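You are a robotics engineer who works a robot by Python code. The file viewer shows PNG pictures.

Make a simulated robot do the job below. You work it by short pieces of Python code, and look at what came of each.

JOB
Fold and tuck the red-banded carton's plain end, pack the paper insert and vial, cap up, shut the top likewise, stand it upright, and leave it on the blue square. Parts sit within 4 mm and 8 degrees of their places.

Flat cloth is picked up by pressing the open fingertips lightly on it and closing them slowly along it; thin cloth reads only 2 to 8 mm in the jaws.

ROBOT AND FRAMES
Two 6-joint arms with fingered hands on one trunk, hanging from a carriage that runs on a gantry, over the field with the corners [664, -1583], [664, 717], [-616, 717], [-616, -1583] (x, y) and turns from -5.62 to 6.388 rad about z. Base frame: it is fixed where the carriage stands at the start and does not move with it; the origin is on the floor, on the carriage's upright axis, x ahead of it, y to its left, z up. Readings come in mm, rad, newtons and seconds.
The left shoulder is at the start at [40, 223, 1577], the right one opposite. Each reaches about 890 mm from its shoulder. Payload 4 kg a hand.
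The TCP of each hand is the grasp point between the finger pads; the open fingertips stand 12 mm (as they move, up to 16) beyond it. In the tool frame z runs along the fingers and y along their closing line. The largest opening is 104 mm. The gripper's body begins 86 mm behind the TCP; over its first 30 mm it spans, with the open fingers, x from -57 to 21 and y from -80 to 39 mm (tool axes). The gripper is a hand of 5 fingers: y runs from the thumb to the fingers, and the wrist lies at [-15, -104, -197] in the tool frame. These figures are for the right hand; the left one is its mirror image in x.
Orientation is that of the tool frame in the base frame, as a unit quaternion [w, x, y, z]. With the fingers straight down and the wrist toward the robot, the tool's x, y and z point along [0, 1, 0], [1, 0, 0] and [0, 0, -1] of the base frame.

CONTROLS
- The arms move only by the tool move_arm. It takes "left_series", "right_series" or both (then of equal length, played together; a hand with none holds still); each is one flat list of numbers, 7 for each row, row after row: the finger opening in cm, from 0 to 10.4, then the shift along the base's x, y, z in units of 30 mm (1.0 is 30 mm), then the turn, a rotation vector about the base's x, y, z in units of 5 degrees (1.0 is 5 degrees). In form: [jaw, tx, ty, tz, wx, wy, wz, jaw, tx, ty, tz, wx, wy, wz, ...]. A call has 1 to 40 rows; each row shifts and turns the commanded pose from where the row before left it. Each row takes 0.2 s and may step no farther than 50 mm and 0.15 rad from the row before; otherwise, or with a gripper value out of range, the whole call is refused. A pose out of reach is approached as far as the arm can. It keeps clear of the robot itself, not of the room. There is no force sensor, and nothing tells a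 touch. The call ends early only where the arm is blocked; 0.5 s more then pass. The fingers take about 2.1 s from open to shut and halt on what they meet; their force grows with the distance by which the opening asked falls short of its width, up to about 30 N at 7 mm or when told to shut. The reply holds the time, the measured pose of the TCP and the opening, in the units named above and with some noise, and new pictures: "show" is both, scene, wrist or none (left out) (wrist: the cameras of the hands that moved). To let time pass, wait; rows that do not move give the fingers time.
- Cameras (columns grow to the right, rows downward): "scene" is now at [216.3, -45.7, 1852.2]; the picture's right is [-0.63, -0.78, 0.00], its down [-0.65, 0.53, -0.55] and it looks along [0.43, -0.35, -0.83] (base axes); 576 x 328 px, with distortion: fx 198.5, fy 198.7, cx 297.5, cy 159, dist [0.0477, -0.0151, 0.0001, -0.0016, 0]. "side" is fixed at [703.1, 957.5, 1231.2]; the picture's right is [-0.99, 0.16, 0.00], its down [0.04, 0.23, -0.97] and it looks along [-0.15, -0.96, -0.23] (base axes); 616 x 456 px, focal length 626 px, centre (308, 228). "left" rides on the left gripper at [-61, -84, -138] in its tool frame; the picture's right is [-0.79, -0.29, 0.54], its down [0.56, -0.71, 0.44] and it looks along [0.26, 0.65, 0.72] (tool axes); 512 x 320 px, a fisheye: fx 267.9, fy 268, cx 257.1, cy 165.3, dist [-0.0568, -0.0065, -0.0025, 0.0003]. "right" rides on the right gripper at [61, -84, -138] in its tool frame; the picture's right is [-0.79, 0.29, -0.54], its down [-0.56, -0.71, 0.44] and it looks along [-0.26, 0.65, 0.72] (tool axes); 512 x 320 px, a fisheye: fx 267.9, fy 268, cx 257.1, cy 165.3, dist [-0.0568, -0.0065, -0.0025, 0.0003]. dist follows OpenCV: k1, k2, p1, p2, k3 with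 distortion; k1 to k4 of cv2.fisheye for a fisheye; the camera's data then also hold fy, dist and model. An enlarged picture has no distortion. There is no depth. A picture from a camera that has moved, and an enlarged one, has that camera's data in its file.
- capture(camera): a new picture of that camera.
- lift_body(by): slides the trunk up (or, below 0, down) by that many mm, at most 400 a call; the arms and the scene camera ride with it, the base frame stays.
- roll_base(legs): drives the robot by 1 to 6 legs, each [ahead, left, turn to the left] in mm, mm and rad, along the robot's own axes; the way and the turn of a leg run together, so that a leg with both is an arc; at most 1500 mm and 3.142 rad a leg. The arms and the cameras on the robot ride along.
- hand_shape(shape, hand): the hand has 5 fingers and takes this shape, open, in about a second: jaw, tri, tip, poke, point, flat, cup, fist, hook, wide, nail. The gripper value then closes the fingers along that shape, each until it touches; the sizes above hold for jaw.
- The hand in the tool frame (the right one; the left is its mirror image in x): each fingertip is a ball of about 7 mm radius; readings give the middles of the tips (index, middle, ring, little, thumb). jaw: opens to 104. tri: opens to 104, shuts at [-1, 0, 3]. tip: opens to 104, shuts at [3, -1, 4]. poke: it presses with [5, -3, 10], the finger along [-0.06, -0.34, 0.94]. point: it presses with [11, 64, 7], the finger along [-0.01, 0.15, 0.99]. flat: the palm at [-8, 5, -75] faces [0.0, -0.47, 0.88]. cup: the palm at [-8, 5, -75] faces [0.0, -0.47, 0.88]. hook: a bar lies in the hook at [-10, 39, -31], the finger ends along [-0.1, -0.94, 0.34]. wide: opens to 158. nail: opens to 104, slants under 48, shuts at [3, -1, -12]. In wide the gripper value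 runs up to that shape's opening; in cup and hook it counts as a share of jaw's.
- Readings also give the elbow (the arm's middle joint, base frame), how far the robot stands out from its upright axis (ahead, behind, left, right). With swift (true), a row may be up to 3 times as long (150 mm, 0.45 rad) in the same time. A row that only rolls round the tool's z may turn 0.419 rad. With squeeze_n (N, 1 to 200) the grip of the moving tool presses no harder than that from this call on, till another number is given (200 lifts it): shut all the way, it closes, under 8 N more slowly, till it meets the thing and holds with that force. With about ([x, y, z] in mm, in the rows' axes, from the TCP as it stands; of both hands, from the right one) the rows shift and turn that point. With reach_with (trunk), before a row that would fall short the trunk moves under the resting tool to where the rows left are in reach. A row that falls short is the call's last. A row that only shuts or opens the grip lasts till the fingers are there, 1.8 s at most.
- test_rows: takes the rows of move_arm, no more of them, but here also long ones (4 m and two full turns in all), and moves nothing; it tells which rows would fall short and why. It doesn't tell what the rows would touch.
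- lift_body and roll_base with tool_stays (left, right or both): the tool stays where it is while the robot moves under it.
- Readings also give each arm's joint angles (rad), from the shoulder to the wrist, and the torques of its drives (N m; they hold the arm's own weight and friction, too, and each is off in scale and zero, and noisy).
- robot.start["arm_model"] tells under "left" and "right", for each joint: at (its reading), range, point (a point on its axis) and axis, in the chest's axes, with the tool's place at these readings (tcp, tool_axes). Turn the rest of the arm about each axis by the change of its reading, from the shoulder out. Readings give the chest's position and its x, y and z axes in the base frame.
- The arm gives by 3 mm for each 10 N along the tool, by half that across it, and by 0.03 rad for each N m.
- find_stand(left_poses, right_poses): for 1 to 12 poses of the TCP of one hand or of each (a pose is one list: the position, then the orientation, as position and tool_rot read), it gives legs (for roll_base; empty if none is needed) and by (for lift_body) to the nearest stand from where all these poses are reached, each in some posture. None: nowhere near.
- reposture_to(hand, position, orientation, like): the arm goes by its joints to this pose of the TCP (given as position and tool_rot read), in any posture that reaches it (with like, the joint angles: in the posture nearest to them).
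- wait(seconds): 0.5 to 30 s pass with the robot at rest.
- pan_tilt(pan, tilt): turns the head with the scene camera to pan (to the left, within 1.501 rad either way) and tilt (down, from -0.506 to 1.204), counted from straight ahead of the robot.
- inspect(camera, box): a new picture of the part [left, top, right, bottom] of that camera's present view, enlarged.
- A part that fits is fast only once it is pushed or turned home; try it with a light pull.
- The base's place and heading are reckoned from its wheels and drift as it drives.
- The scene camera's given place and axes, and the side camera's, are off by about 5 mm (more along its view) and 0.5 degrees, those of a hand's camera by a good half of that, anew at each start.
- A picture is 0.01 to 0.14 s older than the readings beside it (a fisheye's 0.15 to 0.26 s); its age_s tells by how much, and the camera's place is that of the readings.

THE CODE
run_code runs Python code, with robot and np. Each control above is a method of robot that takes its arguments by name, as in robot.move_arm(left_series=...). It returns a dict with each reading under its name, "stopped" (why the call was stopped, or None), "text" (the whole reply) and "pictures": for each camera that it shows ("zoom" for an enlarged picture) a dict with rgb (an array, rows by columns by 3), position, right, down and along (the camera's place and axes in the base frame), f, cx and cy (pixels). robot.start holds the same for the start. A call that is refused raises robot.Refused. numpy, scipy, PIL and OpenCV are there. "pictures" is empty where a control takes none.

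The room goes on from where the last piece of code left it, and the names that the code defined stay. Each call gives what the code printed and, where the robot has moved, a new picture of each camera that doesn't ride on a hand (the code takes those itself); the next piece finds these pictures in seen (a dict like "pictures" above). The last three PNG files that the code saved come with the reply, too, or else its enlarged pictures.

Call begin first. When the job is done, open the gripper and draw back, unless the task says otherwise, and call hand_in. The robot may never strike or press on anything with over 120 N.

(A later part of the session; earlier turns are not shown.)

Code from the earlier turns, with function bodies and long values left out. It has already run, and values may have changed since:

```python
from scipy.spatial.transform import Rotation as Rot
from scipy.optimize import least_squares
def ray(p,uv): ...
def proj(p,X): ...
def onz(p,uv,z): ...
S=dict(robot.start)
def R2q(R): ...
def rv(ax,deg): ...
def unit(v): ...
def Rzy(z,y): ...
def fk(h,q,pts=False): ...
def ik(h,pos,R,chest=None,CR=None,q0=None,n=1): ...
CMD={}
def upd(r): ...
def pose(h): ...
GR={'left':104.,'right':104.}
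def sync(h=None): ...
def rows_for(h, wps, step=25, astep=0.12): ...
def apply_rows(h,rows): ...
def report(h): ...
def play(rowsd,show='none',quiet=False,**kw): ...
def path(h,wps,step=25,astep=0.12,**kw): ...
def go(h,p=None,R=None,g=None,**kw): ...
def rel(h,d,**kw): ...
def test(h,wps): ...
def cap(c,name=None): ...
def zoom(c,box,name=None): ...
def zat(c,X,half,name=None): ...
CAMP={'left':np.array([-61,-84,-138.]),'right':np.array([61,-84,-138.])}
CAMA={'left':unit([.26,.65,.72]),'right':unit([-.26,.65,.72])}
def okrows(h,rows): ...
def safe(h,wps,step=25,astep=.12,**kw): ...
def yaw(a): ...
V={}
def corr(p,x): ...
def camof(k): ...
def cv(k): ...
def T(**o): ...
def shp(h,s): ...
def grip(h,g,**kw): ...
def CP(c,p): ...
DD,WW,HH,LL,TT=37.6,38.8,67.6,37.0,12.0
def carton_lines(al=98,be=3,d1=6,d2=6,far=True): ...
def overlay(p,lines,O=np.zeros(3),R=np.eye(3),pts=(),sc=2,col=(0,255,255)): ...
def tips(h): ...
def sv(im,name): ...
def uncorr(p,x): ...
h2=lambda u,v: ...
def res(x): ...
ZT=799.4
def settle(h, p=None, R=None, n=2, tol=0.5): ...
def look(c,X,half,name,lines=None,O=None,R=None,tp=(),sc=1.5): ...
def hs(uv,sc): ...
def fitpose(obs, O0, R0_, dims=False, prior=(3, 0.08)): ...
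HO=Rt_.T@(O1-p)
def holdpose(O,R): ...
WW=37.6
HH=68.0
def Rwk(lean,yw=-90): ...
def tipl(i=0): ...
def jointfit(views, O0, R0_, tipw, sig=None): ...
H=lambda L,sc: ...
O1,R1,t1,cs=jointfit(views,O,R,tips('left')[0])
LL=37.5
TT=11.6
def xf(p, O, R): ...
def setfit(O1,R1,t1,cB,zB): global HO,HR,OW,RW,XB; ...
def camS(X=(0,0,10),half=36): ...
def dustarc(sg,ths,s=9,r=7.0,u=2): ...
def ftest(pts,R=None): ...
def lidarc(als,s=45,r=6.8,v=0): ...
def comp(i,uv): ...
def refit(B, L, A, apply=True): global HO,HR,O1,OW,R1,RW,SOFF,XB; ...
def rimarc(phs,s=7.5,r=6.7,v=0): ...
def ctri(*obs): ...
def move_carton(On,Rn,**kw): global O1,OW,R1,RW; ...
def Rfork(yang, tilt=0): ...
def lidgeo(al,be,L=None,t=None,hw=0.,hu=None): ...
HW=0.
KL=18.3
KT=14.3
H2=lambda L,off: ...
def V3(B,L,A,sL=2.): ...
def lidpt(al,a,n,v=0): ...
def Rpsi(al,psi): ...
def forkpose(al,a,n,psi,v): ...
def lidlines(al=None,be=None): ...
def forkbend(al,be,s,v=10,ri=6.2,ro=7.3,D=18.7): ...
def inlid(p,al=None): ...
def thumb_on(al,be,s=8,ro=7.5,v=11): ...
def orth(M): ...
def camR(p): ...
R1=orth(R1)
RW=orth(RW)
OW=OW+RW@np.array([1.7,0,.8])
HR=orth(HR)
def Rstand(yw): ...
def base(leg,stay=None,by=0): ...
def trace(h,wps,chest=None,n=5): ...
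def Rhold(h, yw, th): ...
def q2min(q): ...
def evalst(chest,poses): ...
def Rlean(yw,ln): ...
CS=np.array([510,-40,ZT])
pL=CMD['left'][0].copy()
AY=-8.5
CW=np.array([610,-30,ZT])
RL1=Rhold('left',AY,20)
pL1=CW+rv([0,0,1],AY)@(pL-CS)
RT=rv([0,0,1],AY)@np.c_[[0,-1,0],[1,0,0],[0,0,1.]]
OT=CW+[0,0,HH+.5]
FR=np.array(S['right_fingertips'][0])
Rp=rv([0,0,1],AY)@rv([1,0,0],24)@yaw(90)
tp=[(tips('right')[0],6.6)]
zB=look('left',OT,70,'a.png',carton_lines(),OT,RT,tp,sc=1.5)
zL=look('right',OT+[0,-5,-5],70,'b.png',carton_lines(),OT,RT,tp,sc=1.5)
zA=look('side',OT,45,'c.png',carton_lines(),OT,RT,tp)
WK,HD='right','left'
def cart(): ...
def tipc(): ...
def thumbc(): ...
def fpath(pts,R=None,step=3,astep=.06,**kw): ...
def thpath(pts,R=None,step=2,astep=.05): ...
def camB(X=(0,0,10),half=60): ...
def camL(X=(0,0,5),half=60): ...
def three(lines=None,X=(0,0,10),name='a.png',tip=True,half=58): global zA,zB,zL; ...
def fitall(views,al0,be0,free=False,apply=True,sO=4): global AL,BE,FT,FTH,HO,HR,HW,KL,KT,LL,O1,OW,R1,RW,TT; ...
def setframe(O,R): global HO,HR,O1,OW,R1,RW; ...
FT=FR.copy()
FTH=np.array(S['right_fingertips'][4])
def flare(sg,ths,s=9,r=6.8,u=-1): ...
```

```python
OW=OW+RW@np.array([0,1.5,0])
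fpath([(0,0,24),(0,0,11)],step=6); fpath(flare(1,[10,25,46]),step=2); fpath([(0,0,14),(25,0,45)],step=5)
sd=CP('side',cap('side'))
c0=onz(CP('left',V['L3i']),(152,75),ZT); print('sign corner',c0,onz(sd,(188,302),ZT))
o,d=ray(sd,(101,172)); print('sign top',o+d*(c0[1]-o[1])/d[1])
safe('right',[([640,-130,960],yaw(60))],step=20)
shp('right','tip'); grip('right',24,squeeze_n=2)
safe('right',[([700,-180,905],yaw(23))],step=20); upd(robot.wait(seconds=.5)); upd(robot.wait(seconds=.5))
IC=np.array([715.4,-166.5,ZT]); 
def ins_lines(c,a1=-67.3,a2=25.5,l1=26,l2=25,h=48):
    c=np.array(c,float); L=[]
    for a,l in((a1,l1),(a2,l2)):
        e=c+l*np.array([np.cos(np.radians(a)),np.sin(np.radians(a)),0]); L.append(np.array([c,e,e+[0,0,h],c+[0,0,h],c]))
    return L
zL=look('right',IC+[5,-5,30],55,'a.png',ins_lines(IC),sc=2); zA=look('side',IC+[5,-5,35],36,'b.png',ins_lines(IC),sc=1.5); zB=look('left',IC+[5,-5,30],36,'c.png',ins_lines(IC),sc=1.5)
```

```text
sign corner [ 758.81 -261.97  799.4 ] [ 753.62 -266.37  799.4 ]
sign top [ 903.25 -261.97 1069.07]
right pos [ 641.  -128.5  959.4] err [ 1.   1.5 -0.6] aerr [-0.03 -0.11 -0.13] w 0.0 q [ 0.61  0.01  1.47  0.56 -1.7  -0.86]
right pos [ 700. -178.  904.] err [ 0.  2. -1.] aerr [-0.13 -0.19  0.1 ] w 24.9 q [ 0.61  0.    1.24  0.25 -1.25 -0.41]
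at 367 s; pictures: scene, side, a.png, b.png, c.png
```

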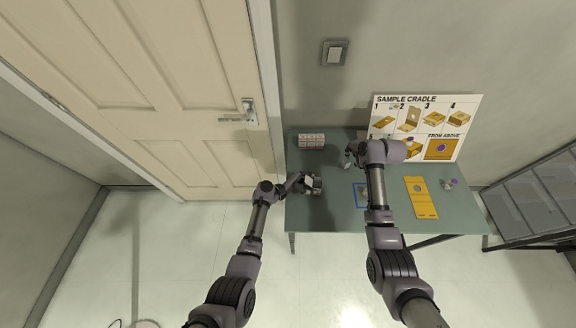

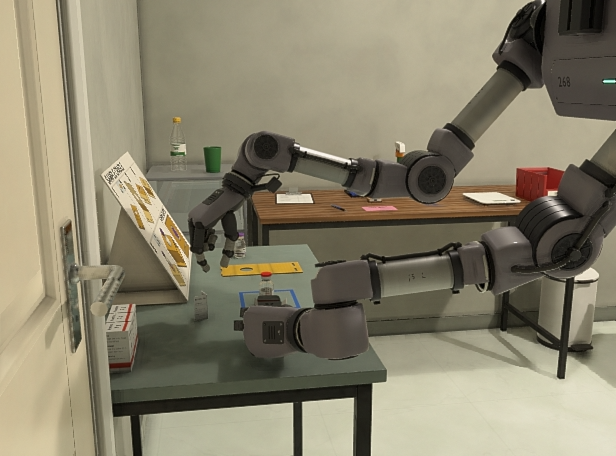

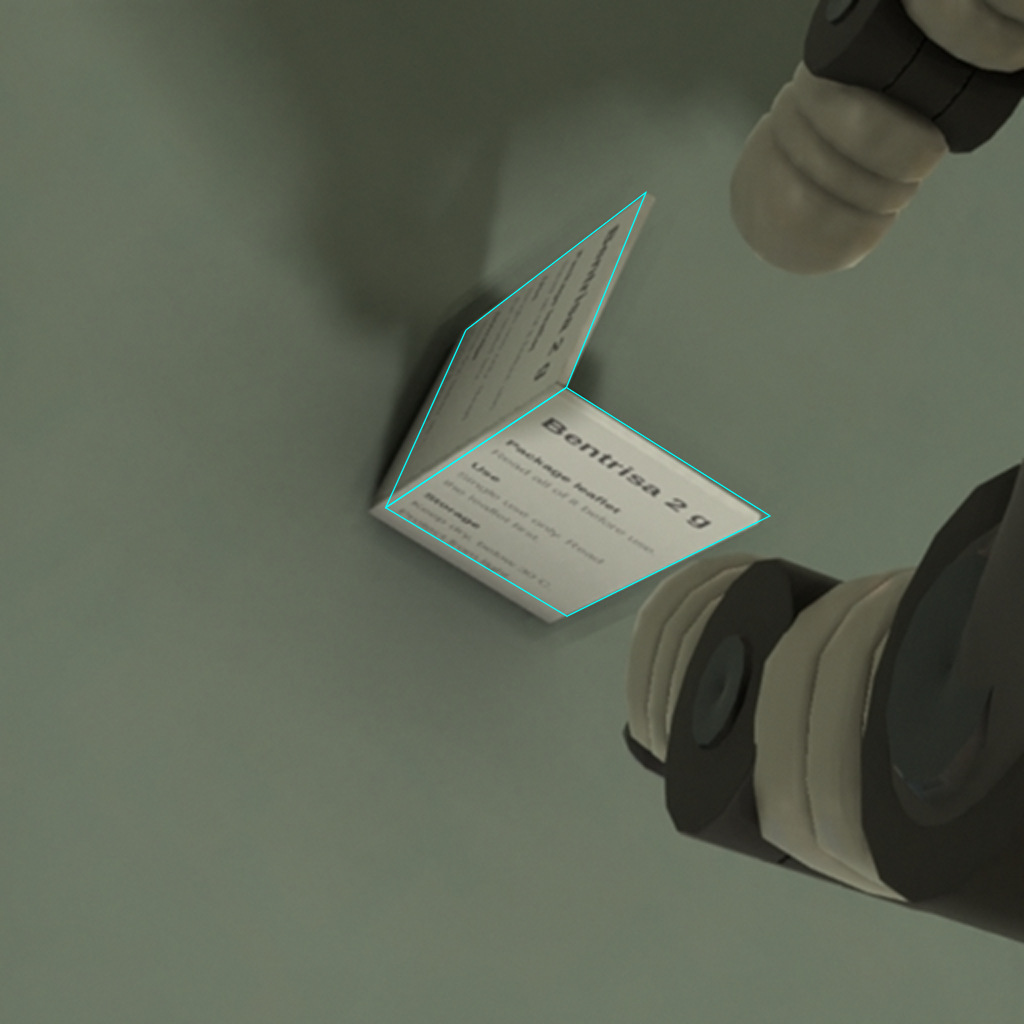

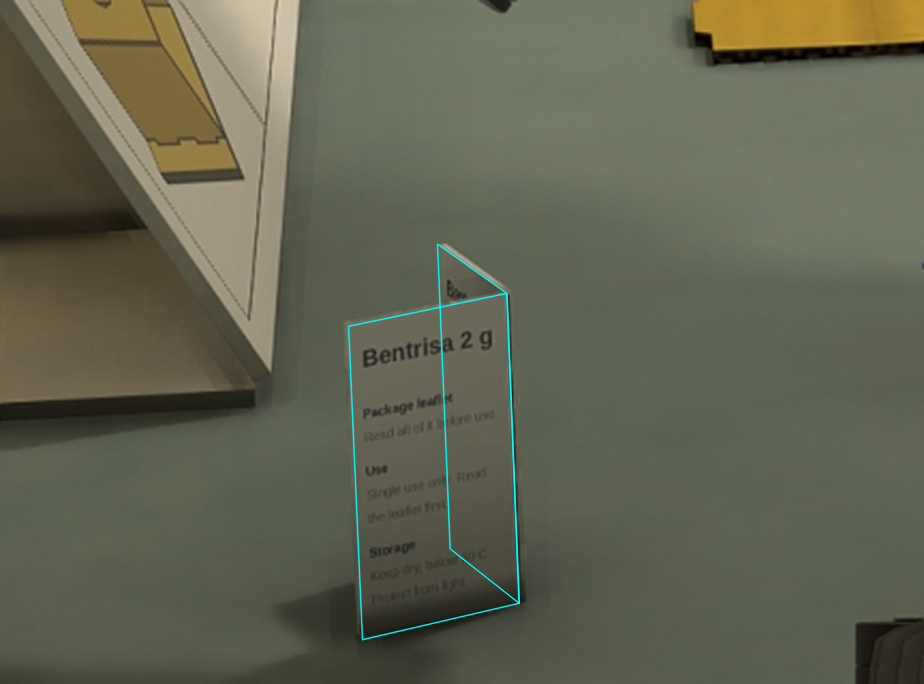

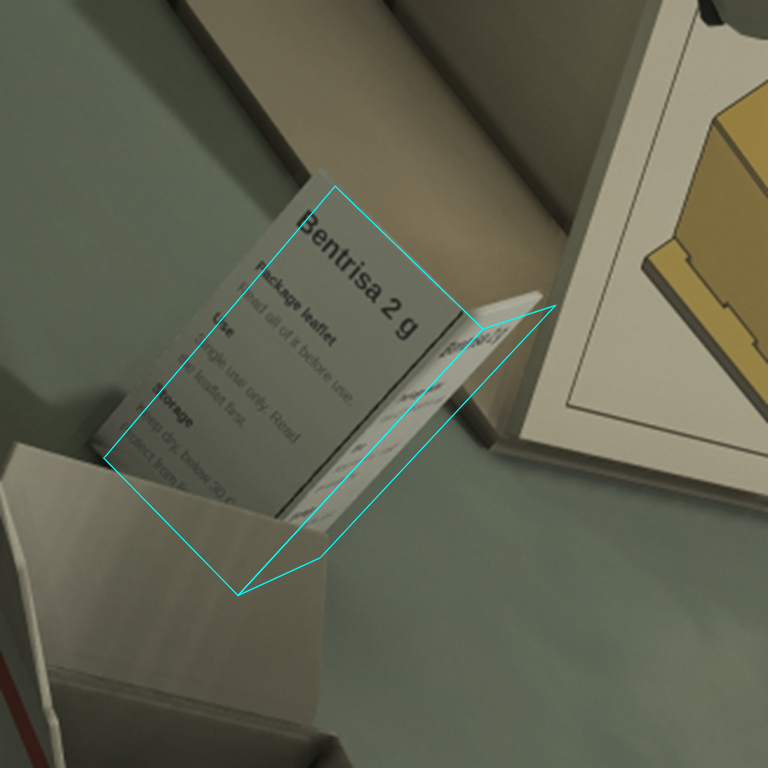

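```python
e1=np.array([np.cos(np.radians(-67.3)),np.sin(np.radians(-67.3)),0]); n1=np.array([-e1[1],e1[0],0])
Ri=rv(n1,15)@yaw(4); print('wrist off',Ri@[-15,-104,-197])
grip('right',15,squeeze_n=3); upd(robot.wait(seconds=.5)); F=np.array(S['right_fingertips']); print(F[[0,4]])
PM=np.array([3.2,-0.3,3.6])   # where the pads meet, tool frame
GP=IC+e1*15.5+[0,0,43]+n1*0.3
safe('right',[(GP+[0,0,25]-Ri@PM,Ri)],step=12); safe('right',[(GP+[0,0,10]-Ri@PM,Ri)],step=5); upd(robot.wait(seconds=.5)); upd(robot.wait(seconds=.5))
tp=[(tips('right')[0],6.6),(tips('right')[4],8)]
zL=look('right',GP,50,'a.png',ins_lines(IC),tp=tp); zA=look('side',GP,30,'b.png',ins_lines(IC),tp=tp); zB=look('left',GP,36,'c.png',ins_lines(IC),tp=tp)
```

```text
wrist off [-82.77 -69.86 195.24]
[[  7.2  13.6   3.6]
 [  0.2 -14.8   2.3]]
right pos [ 722.8 -184.1  869.8] err [ 0.3   0.52 -0.27] aerr [-0.21 -0.12  0.08] w 13.5 q [ 0.72  0.04  0.93  0.31 -1.11 -0.07]
right pos [ 724.  -185.4  853.2] err [ 1.5  -0.78 -1.87] aerr [-0.21 -0.12  0.08] w 13.5 q [ 0.74  0.04  0.86  0.32 -1.06 -0.09]
at 372 s; pictures: scene, side, a.png, b.png, c.png
```

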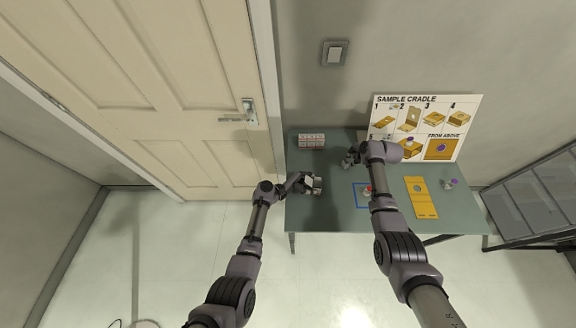

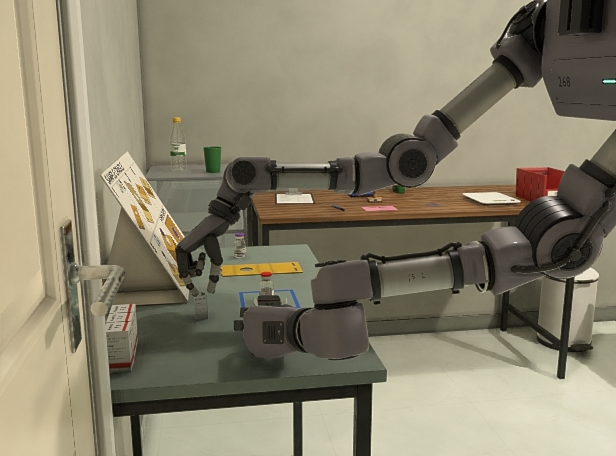

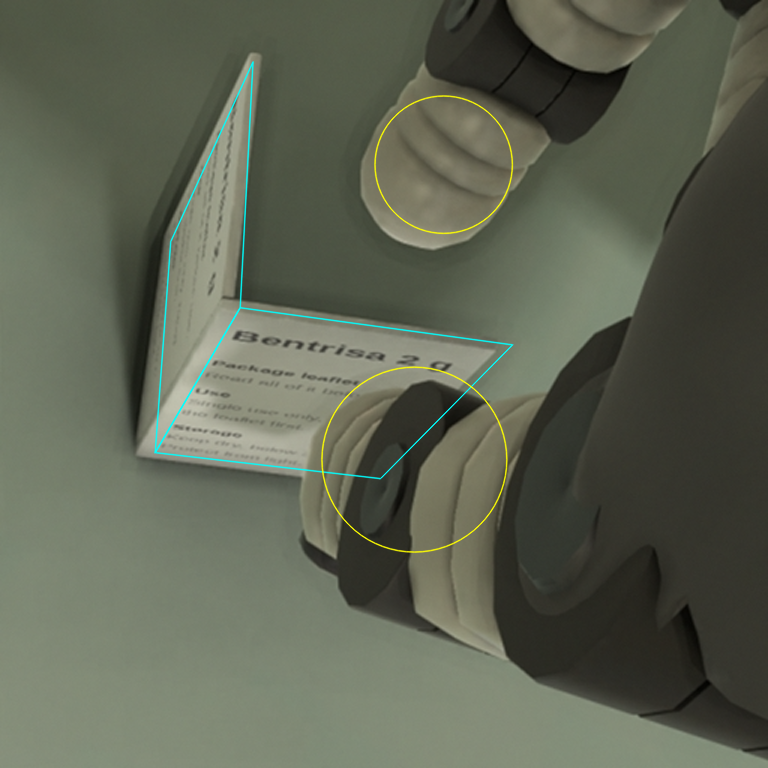

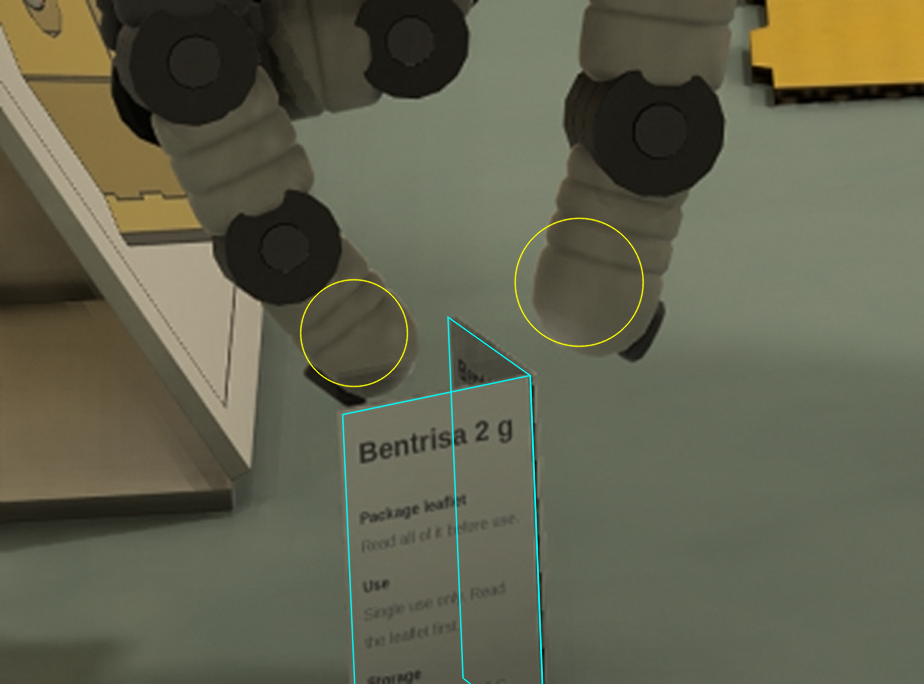

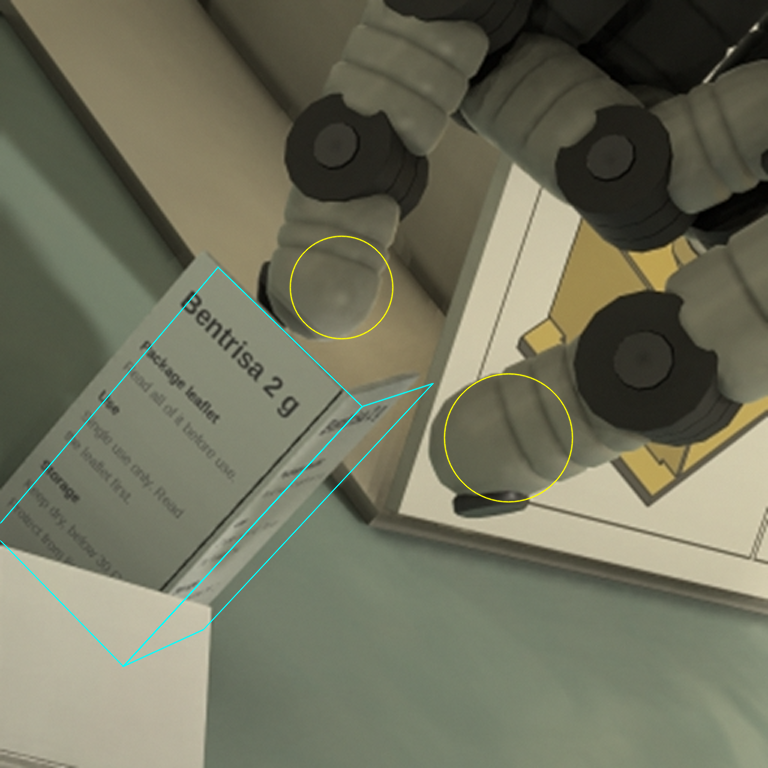

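```python
rel('right',[0,0,-8],step=3,quiet=True)
grip('right',6,squeeze_n=3); grip('right',.4,squeeze_n=3); upd(robot.wait(seconds=1)); F=np.array(S['right_fingertips']); print(F[[0,4]],S['right_gripper_width'])
zL=look('right',GP,50,'a.png',ins_lines(IC)); zA=look('side',GP-[0,0,10],30,'b.png',ins_lines(IC))
```

```text
[[ 5.9  4.1  4.1]
 [-1.1 -6.8  4.2]] 0.0
at 376 s; pictures: scene, side, a.png, b.png
```

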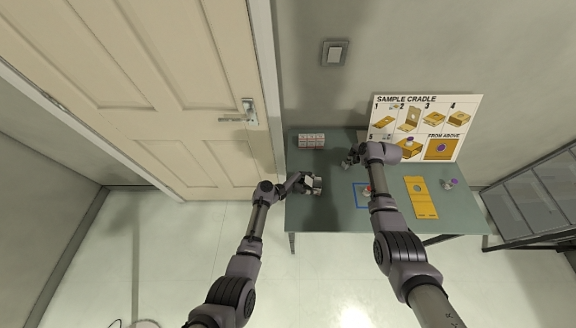

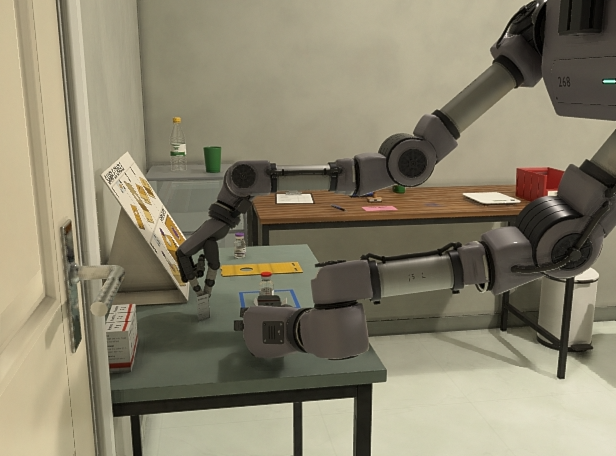

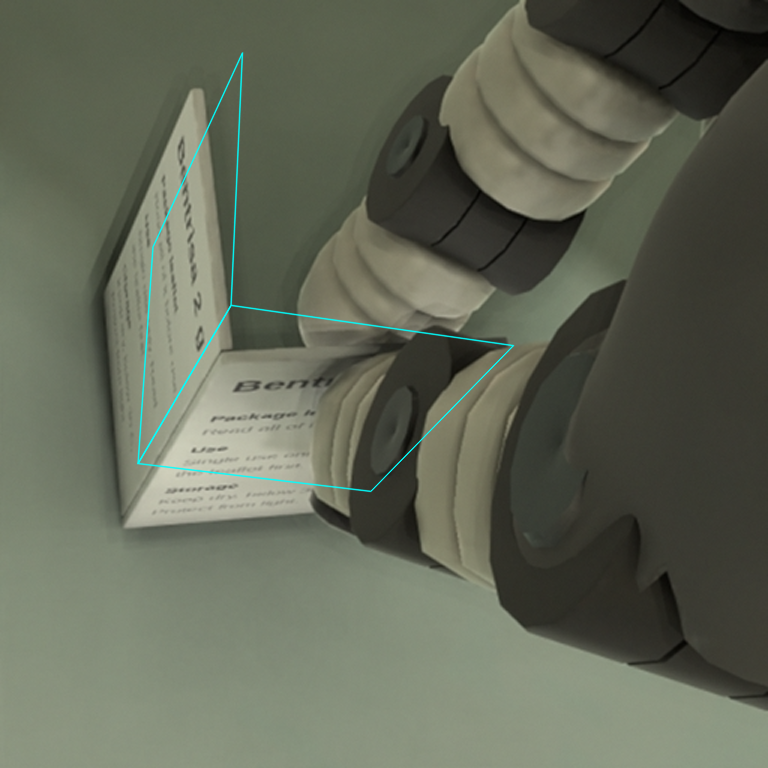

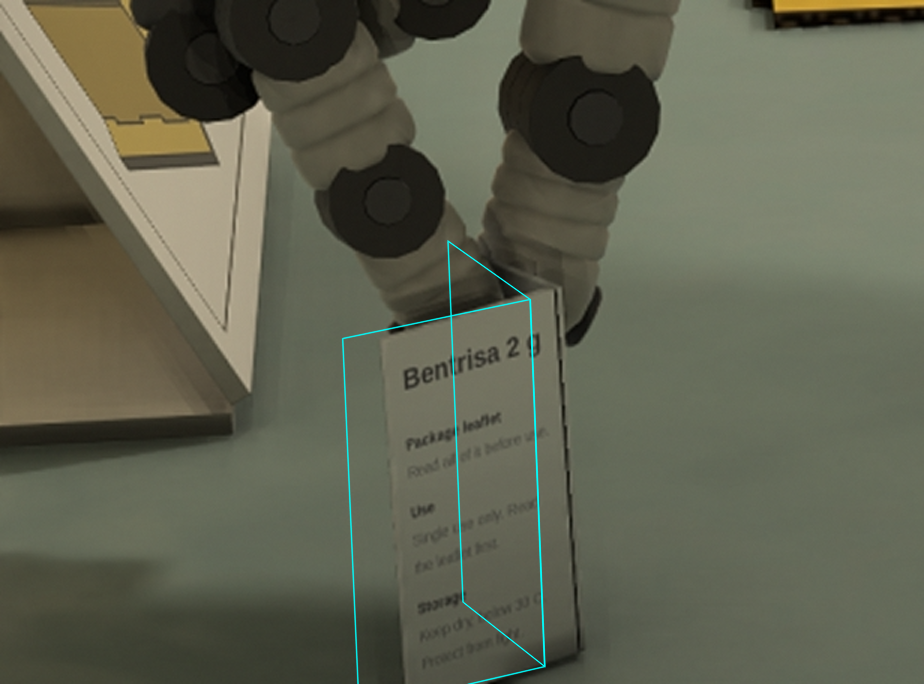

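```python
p,R=pose('right'); Rins=rv([0,0,1],-67.3+11); IO=R.T@(GP-Rins@[15.5,0,43]-p+[-1.5,0,1]); IR=R.T@Rins   # insert frame in tool: origin at bottom corner, x wing 1, y wing 2
rel('right',[0,0,30],step=6,quiet=True); upd(robot.wait(seconds=.5)); print(S['right_fingertips'][0],S['right_fingertips'][4])
def ins_model(): return ins_lines([0,0,0],0,92,25.5,25.5,48)
RI=RW@np.c_[[0,1,0],[-1,0,0],[0,0,1.]]     # wing 1 along +v, wing 2 toward the hinge
def inspose(c,R=None):
    R=RI if R is None else R; Rt=R@IR.T; return OW+RW@np.array(c,float)-Rt@IO,Rt
pp,Rq=inspose([16,-15.5,22]); print(ik('right',pp,Rq)[0],ik('right',inspose([16,-15.5,-38])[0],Rq)[0])
safe('right',[(CMD['right'][0]+[0,0,55],None),(pp+[10,-45,10],Rq),(pp,Rq)],step=12,astep=.08)
def ins_in_carton():
    p,R=CMD['right']; return RW.T@(p+R@IO-OW),RW.T@R@IR
def inslines():
    o,R=ins_in_carton(); return [l@R.T+o for l in ins_model()]
FT=np.array(S['right_fingertips'][0]); FTH=np.array(S['right_fingertips'][4])
three(inslines()+carton_lines(None,0,None,None)[:1],X=(8,-3,30),half=75,name='a.png',tip=False)
three(None,X=(8,-3,30),half=75,name='b.png',tip=False)
```

```text
[5.9, 4.1, 4.1] [-1.1, -6.8, 4.2]
[ 0.63 -0.16  0.    1.35  0.42 -1.75 -0.62] [ 0.6  -0.15  0.    1.22  0.42 -1.59 -0.7 ]
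right pos [612.9 -46.2 937.1] err [-0.23  2.12 -0.24] aerr [-0.04 -0.1  -0.19] w 0.0 q [ 0.63 -0.17  1.36  0.41 -1.75 -0.62]
at 385 s; pictures: scene, side, a.png, b.png
```

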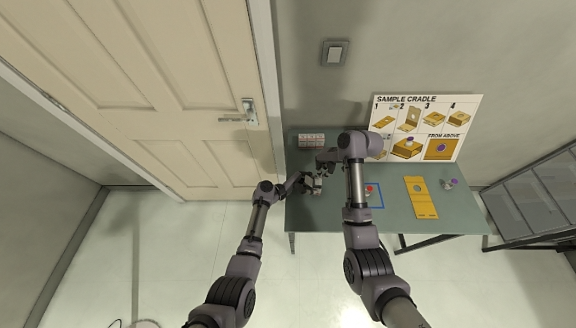

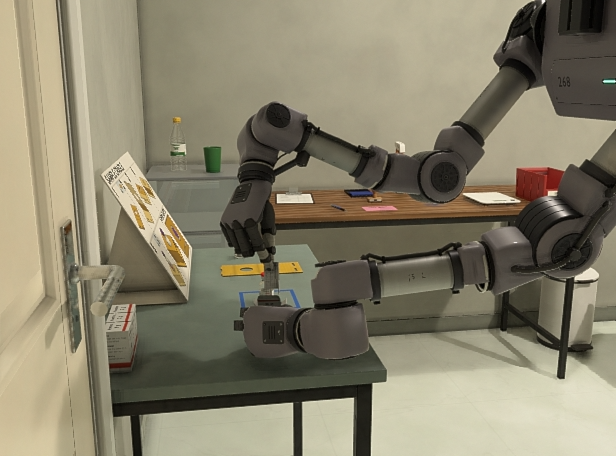

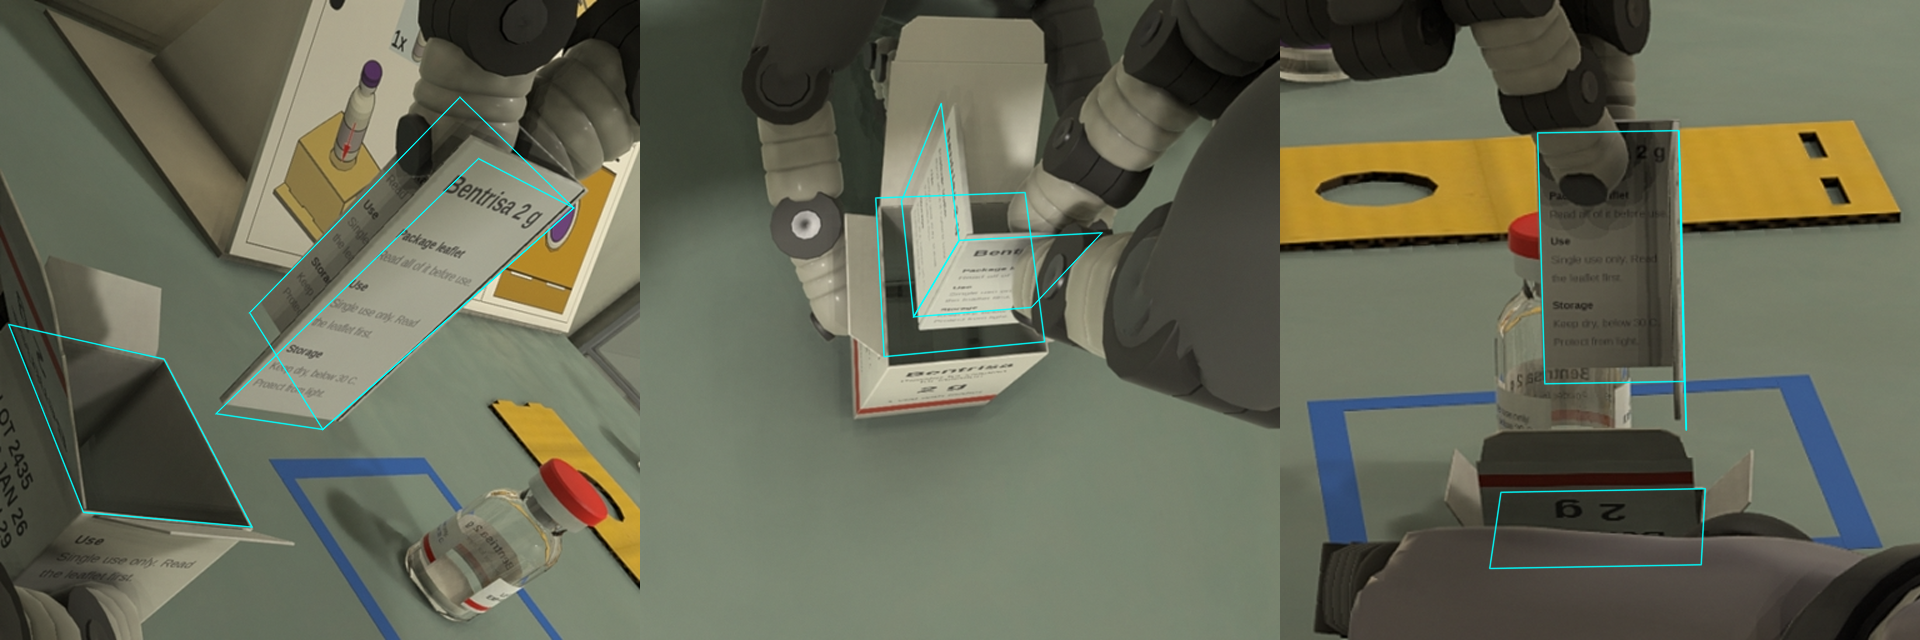

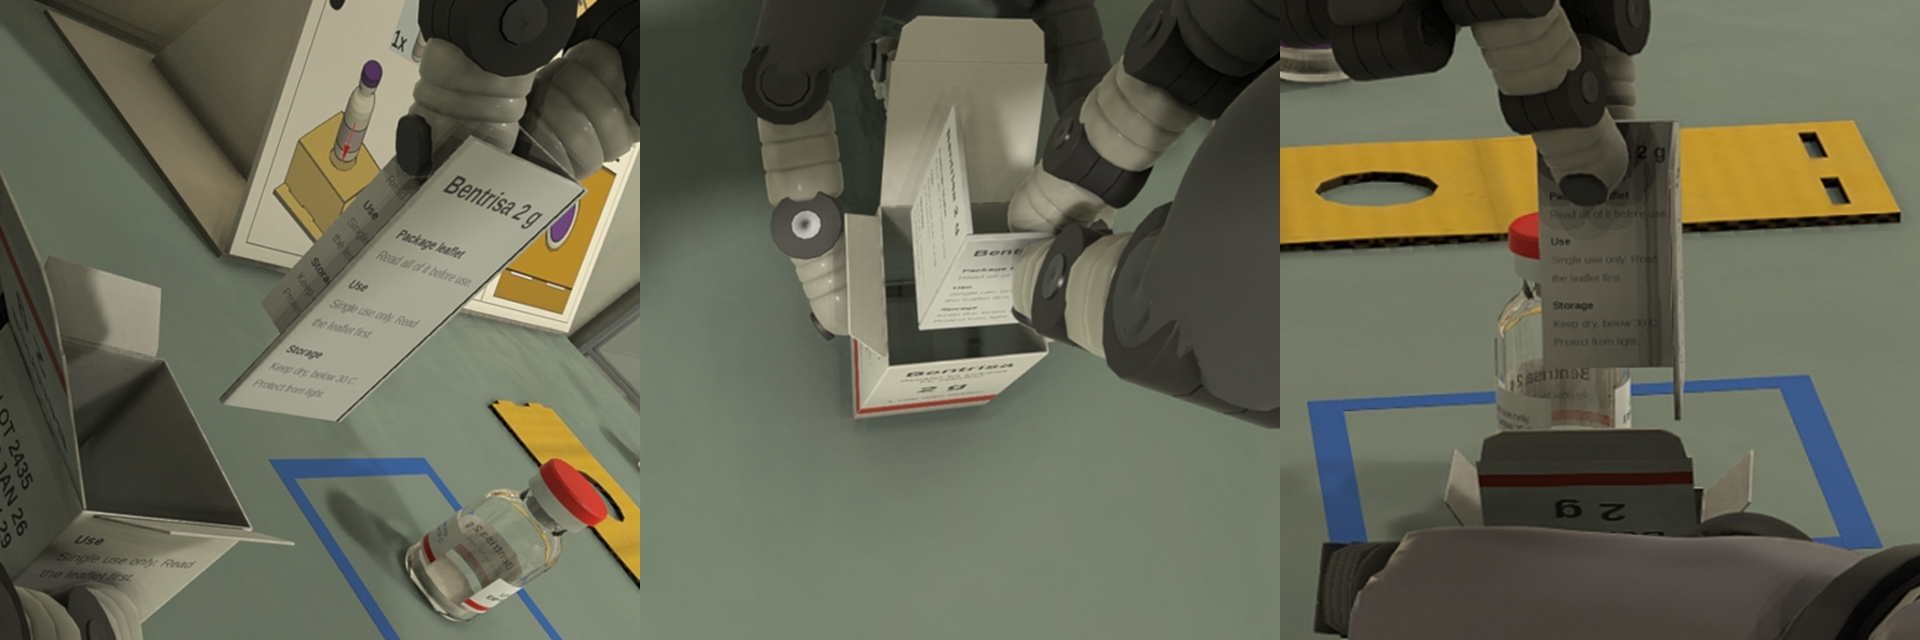

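```python
def fitobj(views,o0,R0_,model,al0=128,sa=.15):
    n=len(views)
    def cams(x): return [corr(v[0],x[8+6*i:14+6*i]) for i,v in enumerate(views)]
    def f(x):
        R=Rot.from_rotvec(x[3:6]).as_matrix()@R0_; O=o0+x[:3]; o=[]; C,Tp=lidgeo(al0+x[6],3)
        for p,v in zip(cams(x),views):
            for k,uv in v[2]:
                if isinstance(k,str): X=O+R@model(k,x[7])
                elif k[0]=='c': X=C+[0,k[1]*KL,0]
                else: X=np.array([k[0]*DD/2,k[1]*WW/2,-k[2]*HH])
                o.append(proj(p,X)[0]-uv)
        pr=[np.r_[x[8+6*i:11+6*i]/v[1],x[11+6*i:14+6*i]/.004] for i,v in enumerate(views)]
        return np.r_[np.concatenate(o),x[:3]/10,x[3:6]/sa,x[6]/10,x[7]/3,np.concatenate(pr)]
    s=least_squares(f,np.zeros(8+6*n)); x=s.x; m=sum(len(v[2]) for v in views)*2
    print('shift',x[:3],'rot',np.degrees(x[3:6]),'al',al0+x[6],'par',x[7]); print('res',s.fun[:m].round(1))
    return o0+x[:3],Rot.from_rotvec(x[3:6]).as_matrix()@R0_
def imodel(k,d):
    a=np.radians(90+d); e={'c':np.zeros(3),'1':np.array([26,0,0.]),'2':26*np.array([np.cos(a),np.sin(a),0])}[k[0]]
    return e+[0,0,48*(k[1]=='t')]
o0,Rr=ins_in_carton()
oI,RIm=fitobj(V3([('2t',(473,135)),('ct',(585,189)),('cb',(339,420)),('2b',(221,404)),('1b',(263,303)),((1,1,0),(164,360)),((1,-1,0),(251,528)),((-1,-1,0),(84,512))],
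 [('ct',(964,236)),('cb',(920,330)),('2t',(952,106)),((1,-1,0),(888,368)),((1,1,0),(1047,352)),((-1,-1,0),(881,207)),((1,-1,1),(855,418))],
 [('1b',(1544,367)),('2b',(1682,419)),('ct',(1679,122)),(('c',1),(1478,461)),(('c',-1),(1693,458))]),o0,Rr,imodel)
print(oI,RIm)
p,R=CMD['right']; IO=R.T@(OW+RW@oI-p); IR=orth(R.T@RW@RIm); print('pinch in insert',IR.T@(PM-IO))
```

```text
shift [ 0.73 -0.35  2.92] rot [-0.3  -3.17 -0.59] al 129.52433149866636 par 0.07771406259290305
res [-0.8  1.7  0.5 -0.6  0.5  0.3  0.3 -0.8  0.2 -0.4 -0.4 -0.5  0.6 -0.4 -0.8  0.5  1.   2.3 -1.2 -1.6 -0.2 -1.8  0.2 -1.2  0.1 -0.4 -0.7  1.2  0.6
  1.5 -0.1  0.2 -0.4  2.  -0.2 -2.2 -0.4  0.2  1.  -0.2]
[ 16.73 -15.85  24.92] [[ 0.01 -1.   -0.06]
 [ 1.    0.01  0.01]
 [-0.   -0.06  1.  ]]
pinch in insert [16.69  1.58 39.92]
at 385 s; pictures: none, as the robot has not moved
```

```python
safe('right',[inspose([15.8,-15.3,10]),inspose([15.8,-15.3,3])],step=4,astep=.03,quiet=True)
three(inslines(),X=(8,-3,15),half=66,name='a.png',tip=False)
safe('right',[inspose([15.8,-15.3,-12]),inspose([17.2,-16.5,-22]),inspose([17.2,-16.5,-30])],step=2.5,quiet=True)
three(None,X=(8,-3,0),half=56,name='b.png',tip=False)
```

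```text
at 391 s; pictures: scene, side, a.png, b.png
```

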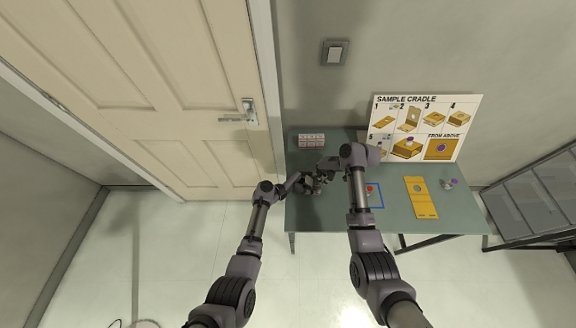

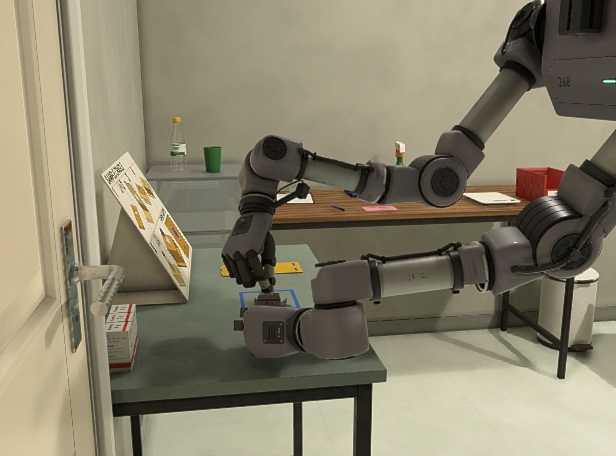

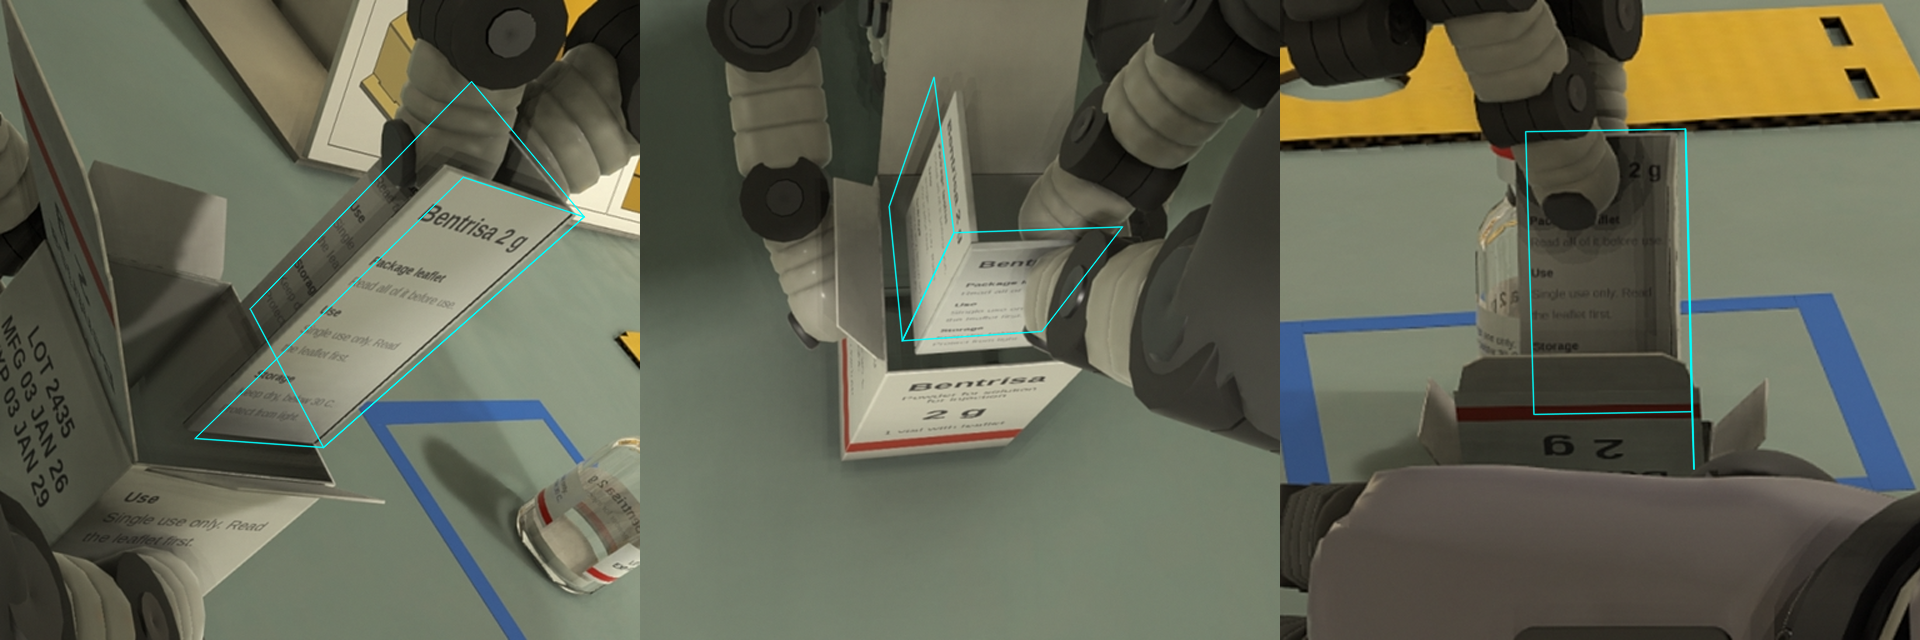

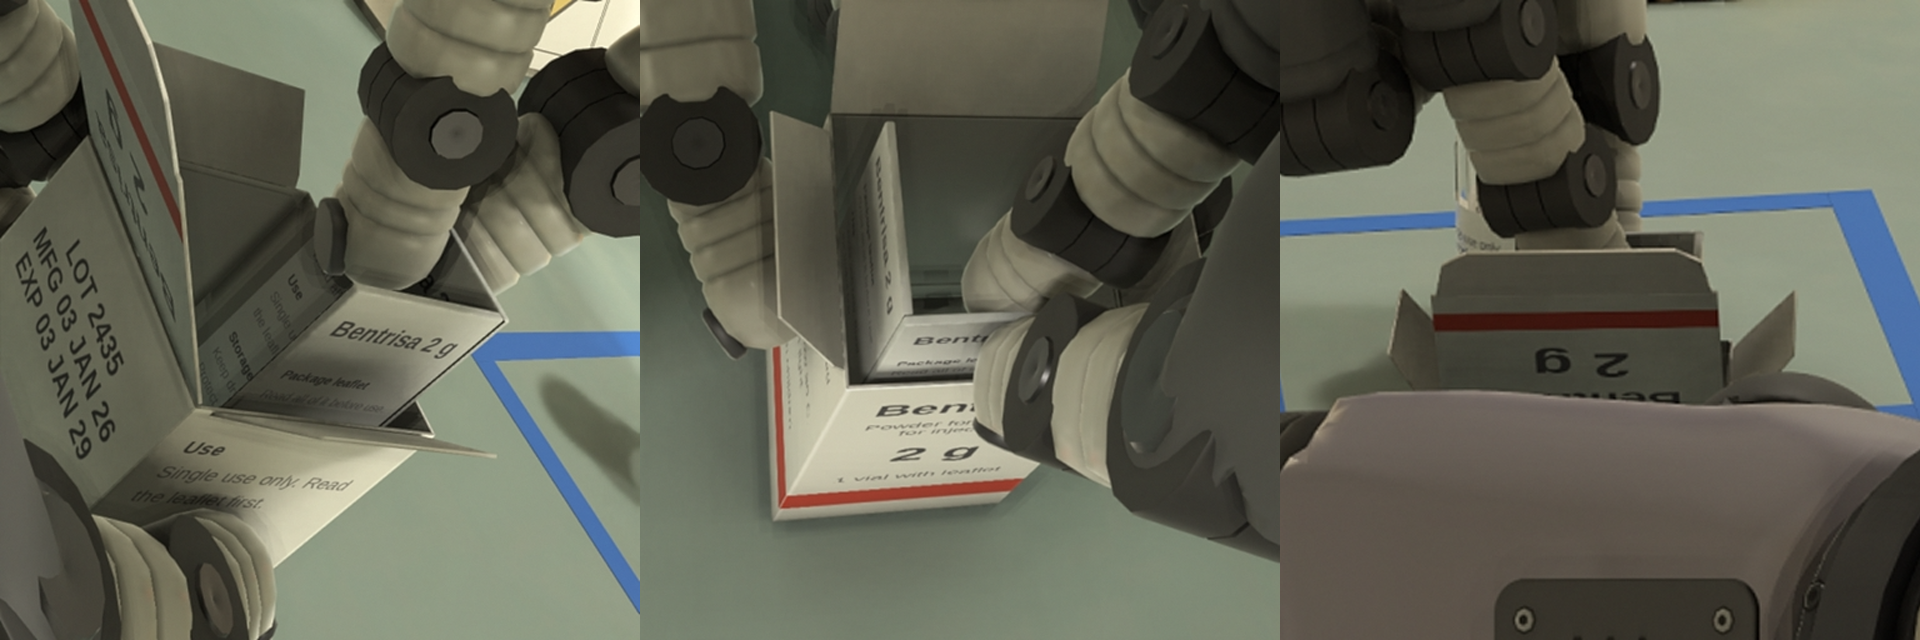

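```python
safe('right',[inspose([17.7,-18.2,-30]),inspose([17.7,-18.2,-33])],step=1,quiet=True)
three(None,X=(8,-3,0),half=56,name='a.png',tip=False)
grip('right',4,squeeze_n=3); upd(robot.wait(seconds=1))
three(None,X=(8,-3,0),half=56,name='b.png',tip=False)
```

```text
at 397 s; pictures: scene, side, a.png, b.png
```

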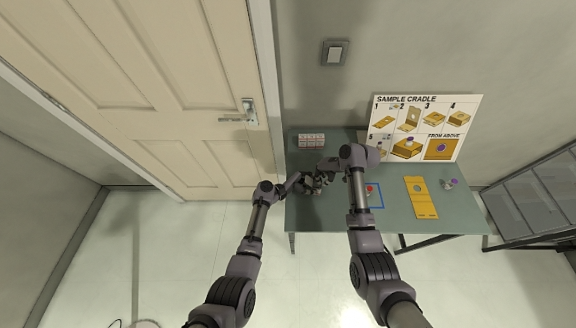

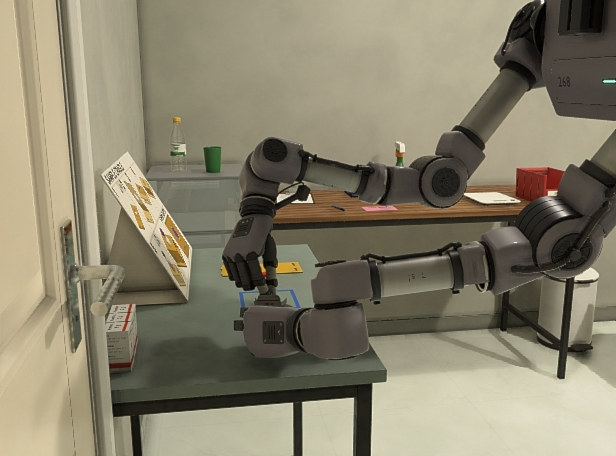

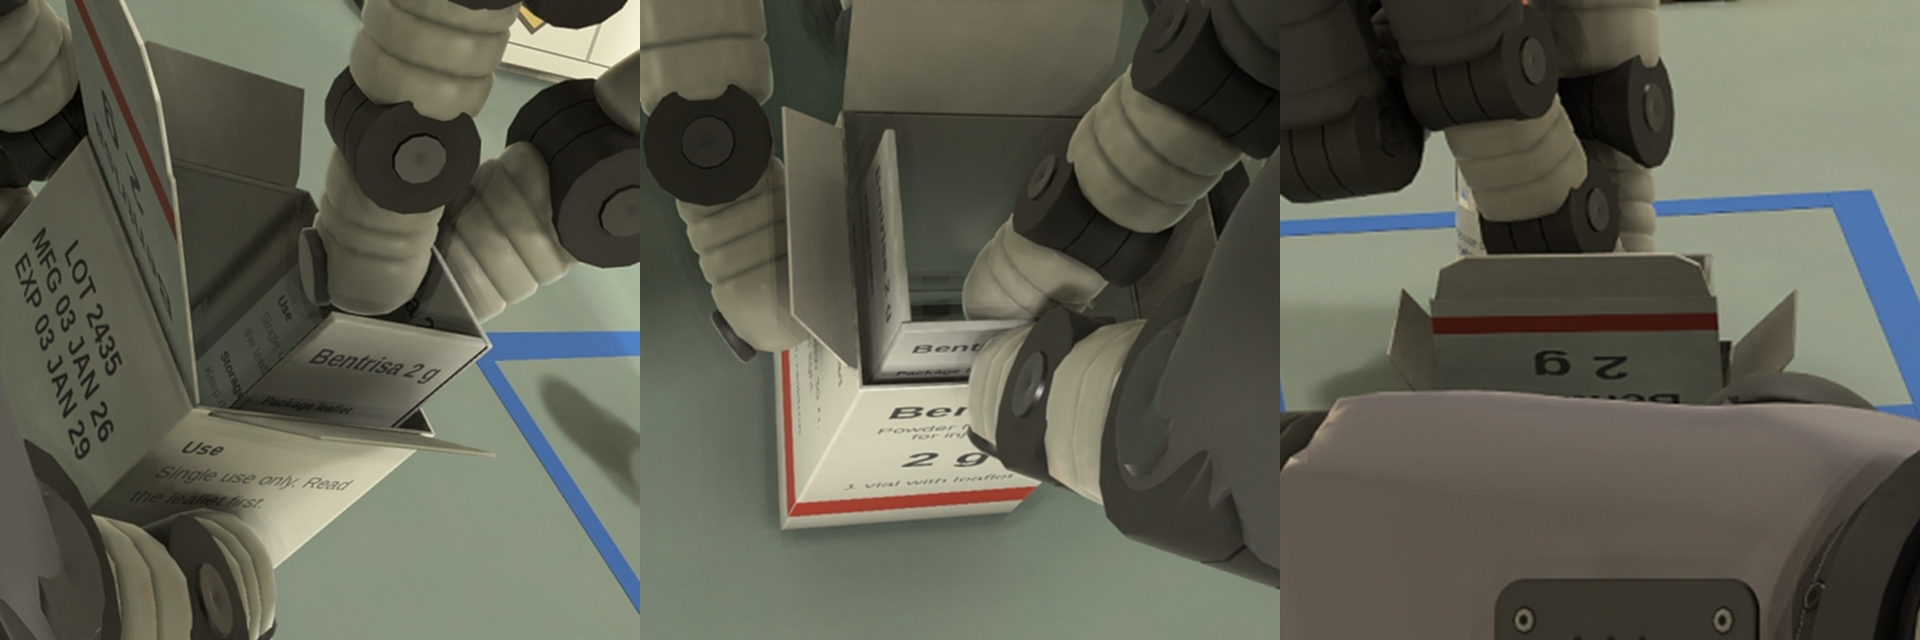

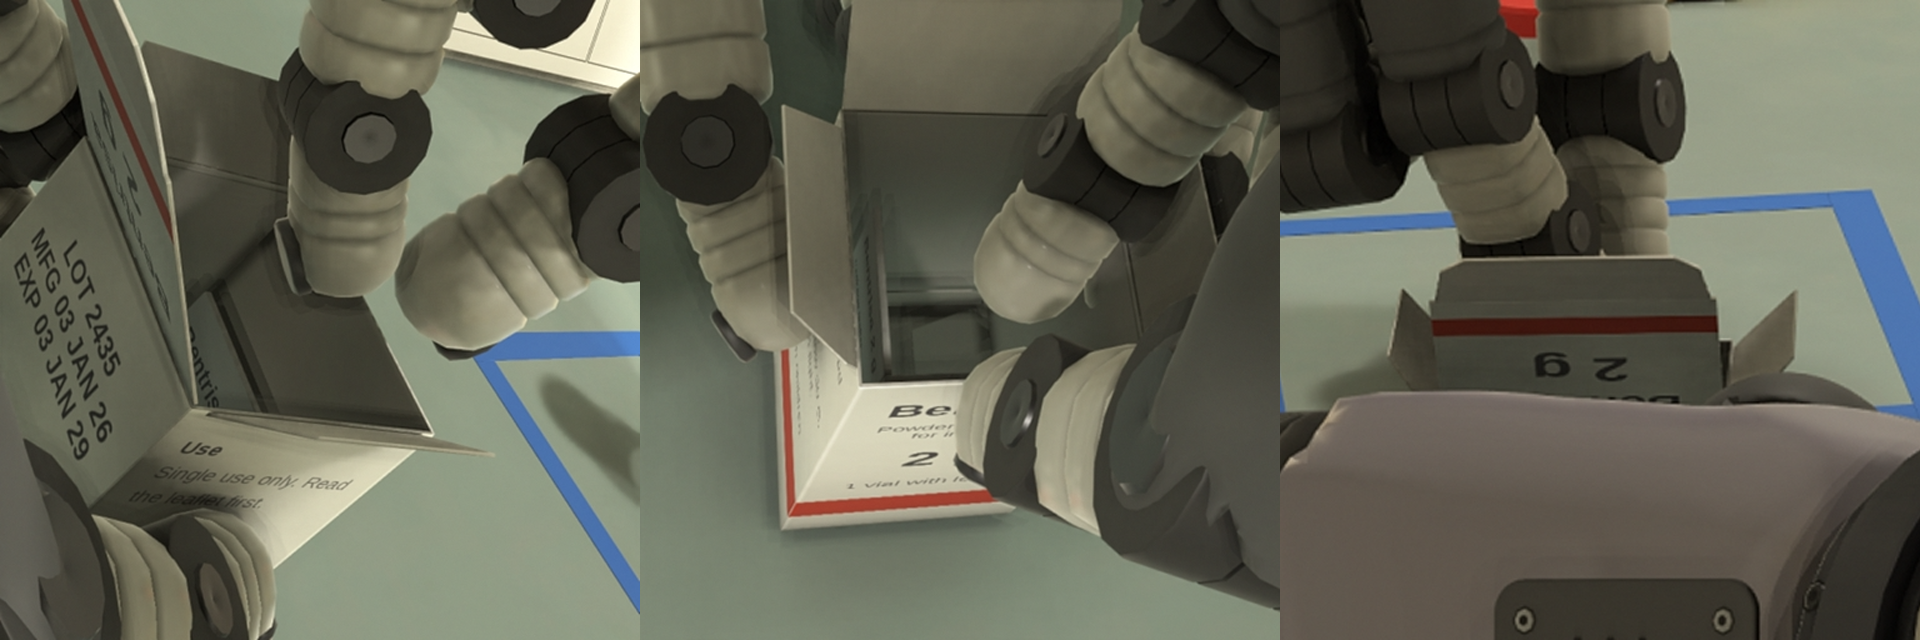

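```python
rel('right',[0,0,60],step=8,quiet=True)
def camover(h,Pc,R): return (np.array(Pc)-R@CAMP[h],R)
Rv=yaw(25)@rv([0.81,0.59,0],12)
print(Rv@CAMA['right'])
safe('right',[camover('right',OW+[0,0,165],Rv)],step=15,astep=.1)
upd(robot.wait(seconds=.5)); upd(robot.wait(seconds=.5))
zL=camL((0,0,-10),42); im=overlay(zL,[],sc=2); sv(np.clip((im/255.)**.6*255,0,255).astype(np.uint8),'a.png')
zB=camB((5,0,-10),45); sv(np.clip((overlay(zB,[],sc=1.5)/255.)**.6*255,0,255).astype(np.uint8),'b.png'); print(zL['position'])
```

```text
[ 0.54  0.07 -0.84]
right pos [682.2 -48.4 876.7] err [ 1.22 -0.28 -1.58] aerr [-0.06  0.02  0.31] w 4.2 q [ 0.7  -0.22  1.    0.09 -1.29 -0.3 ]
[  5.67  -2.93 163.47]
at 402 s; pictures: scene, side, a.png, b.png
```

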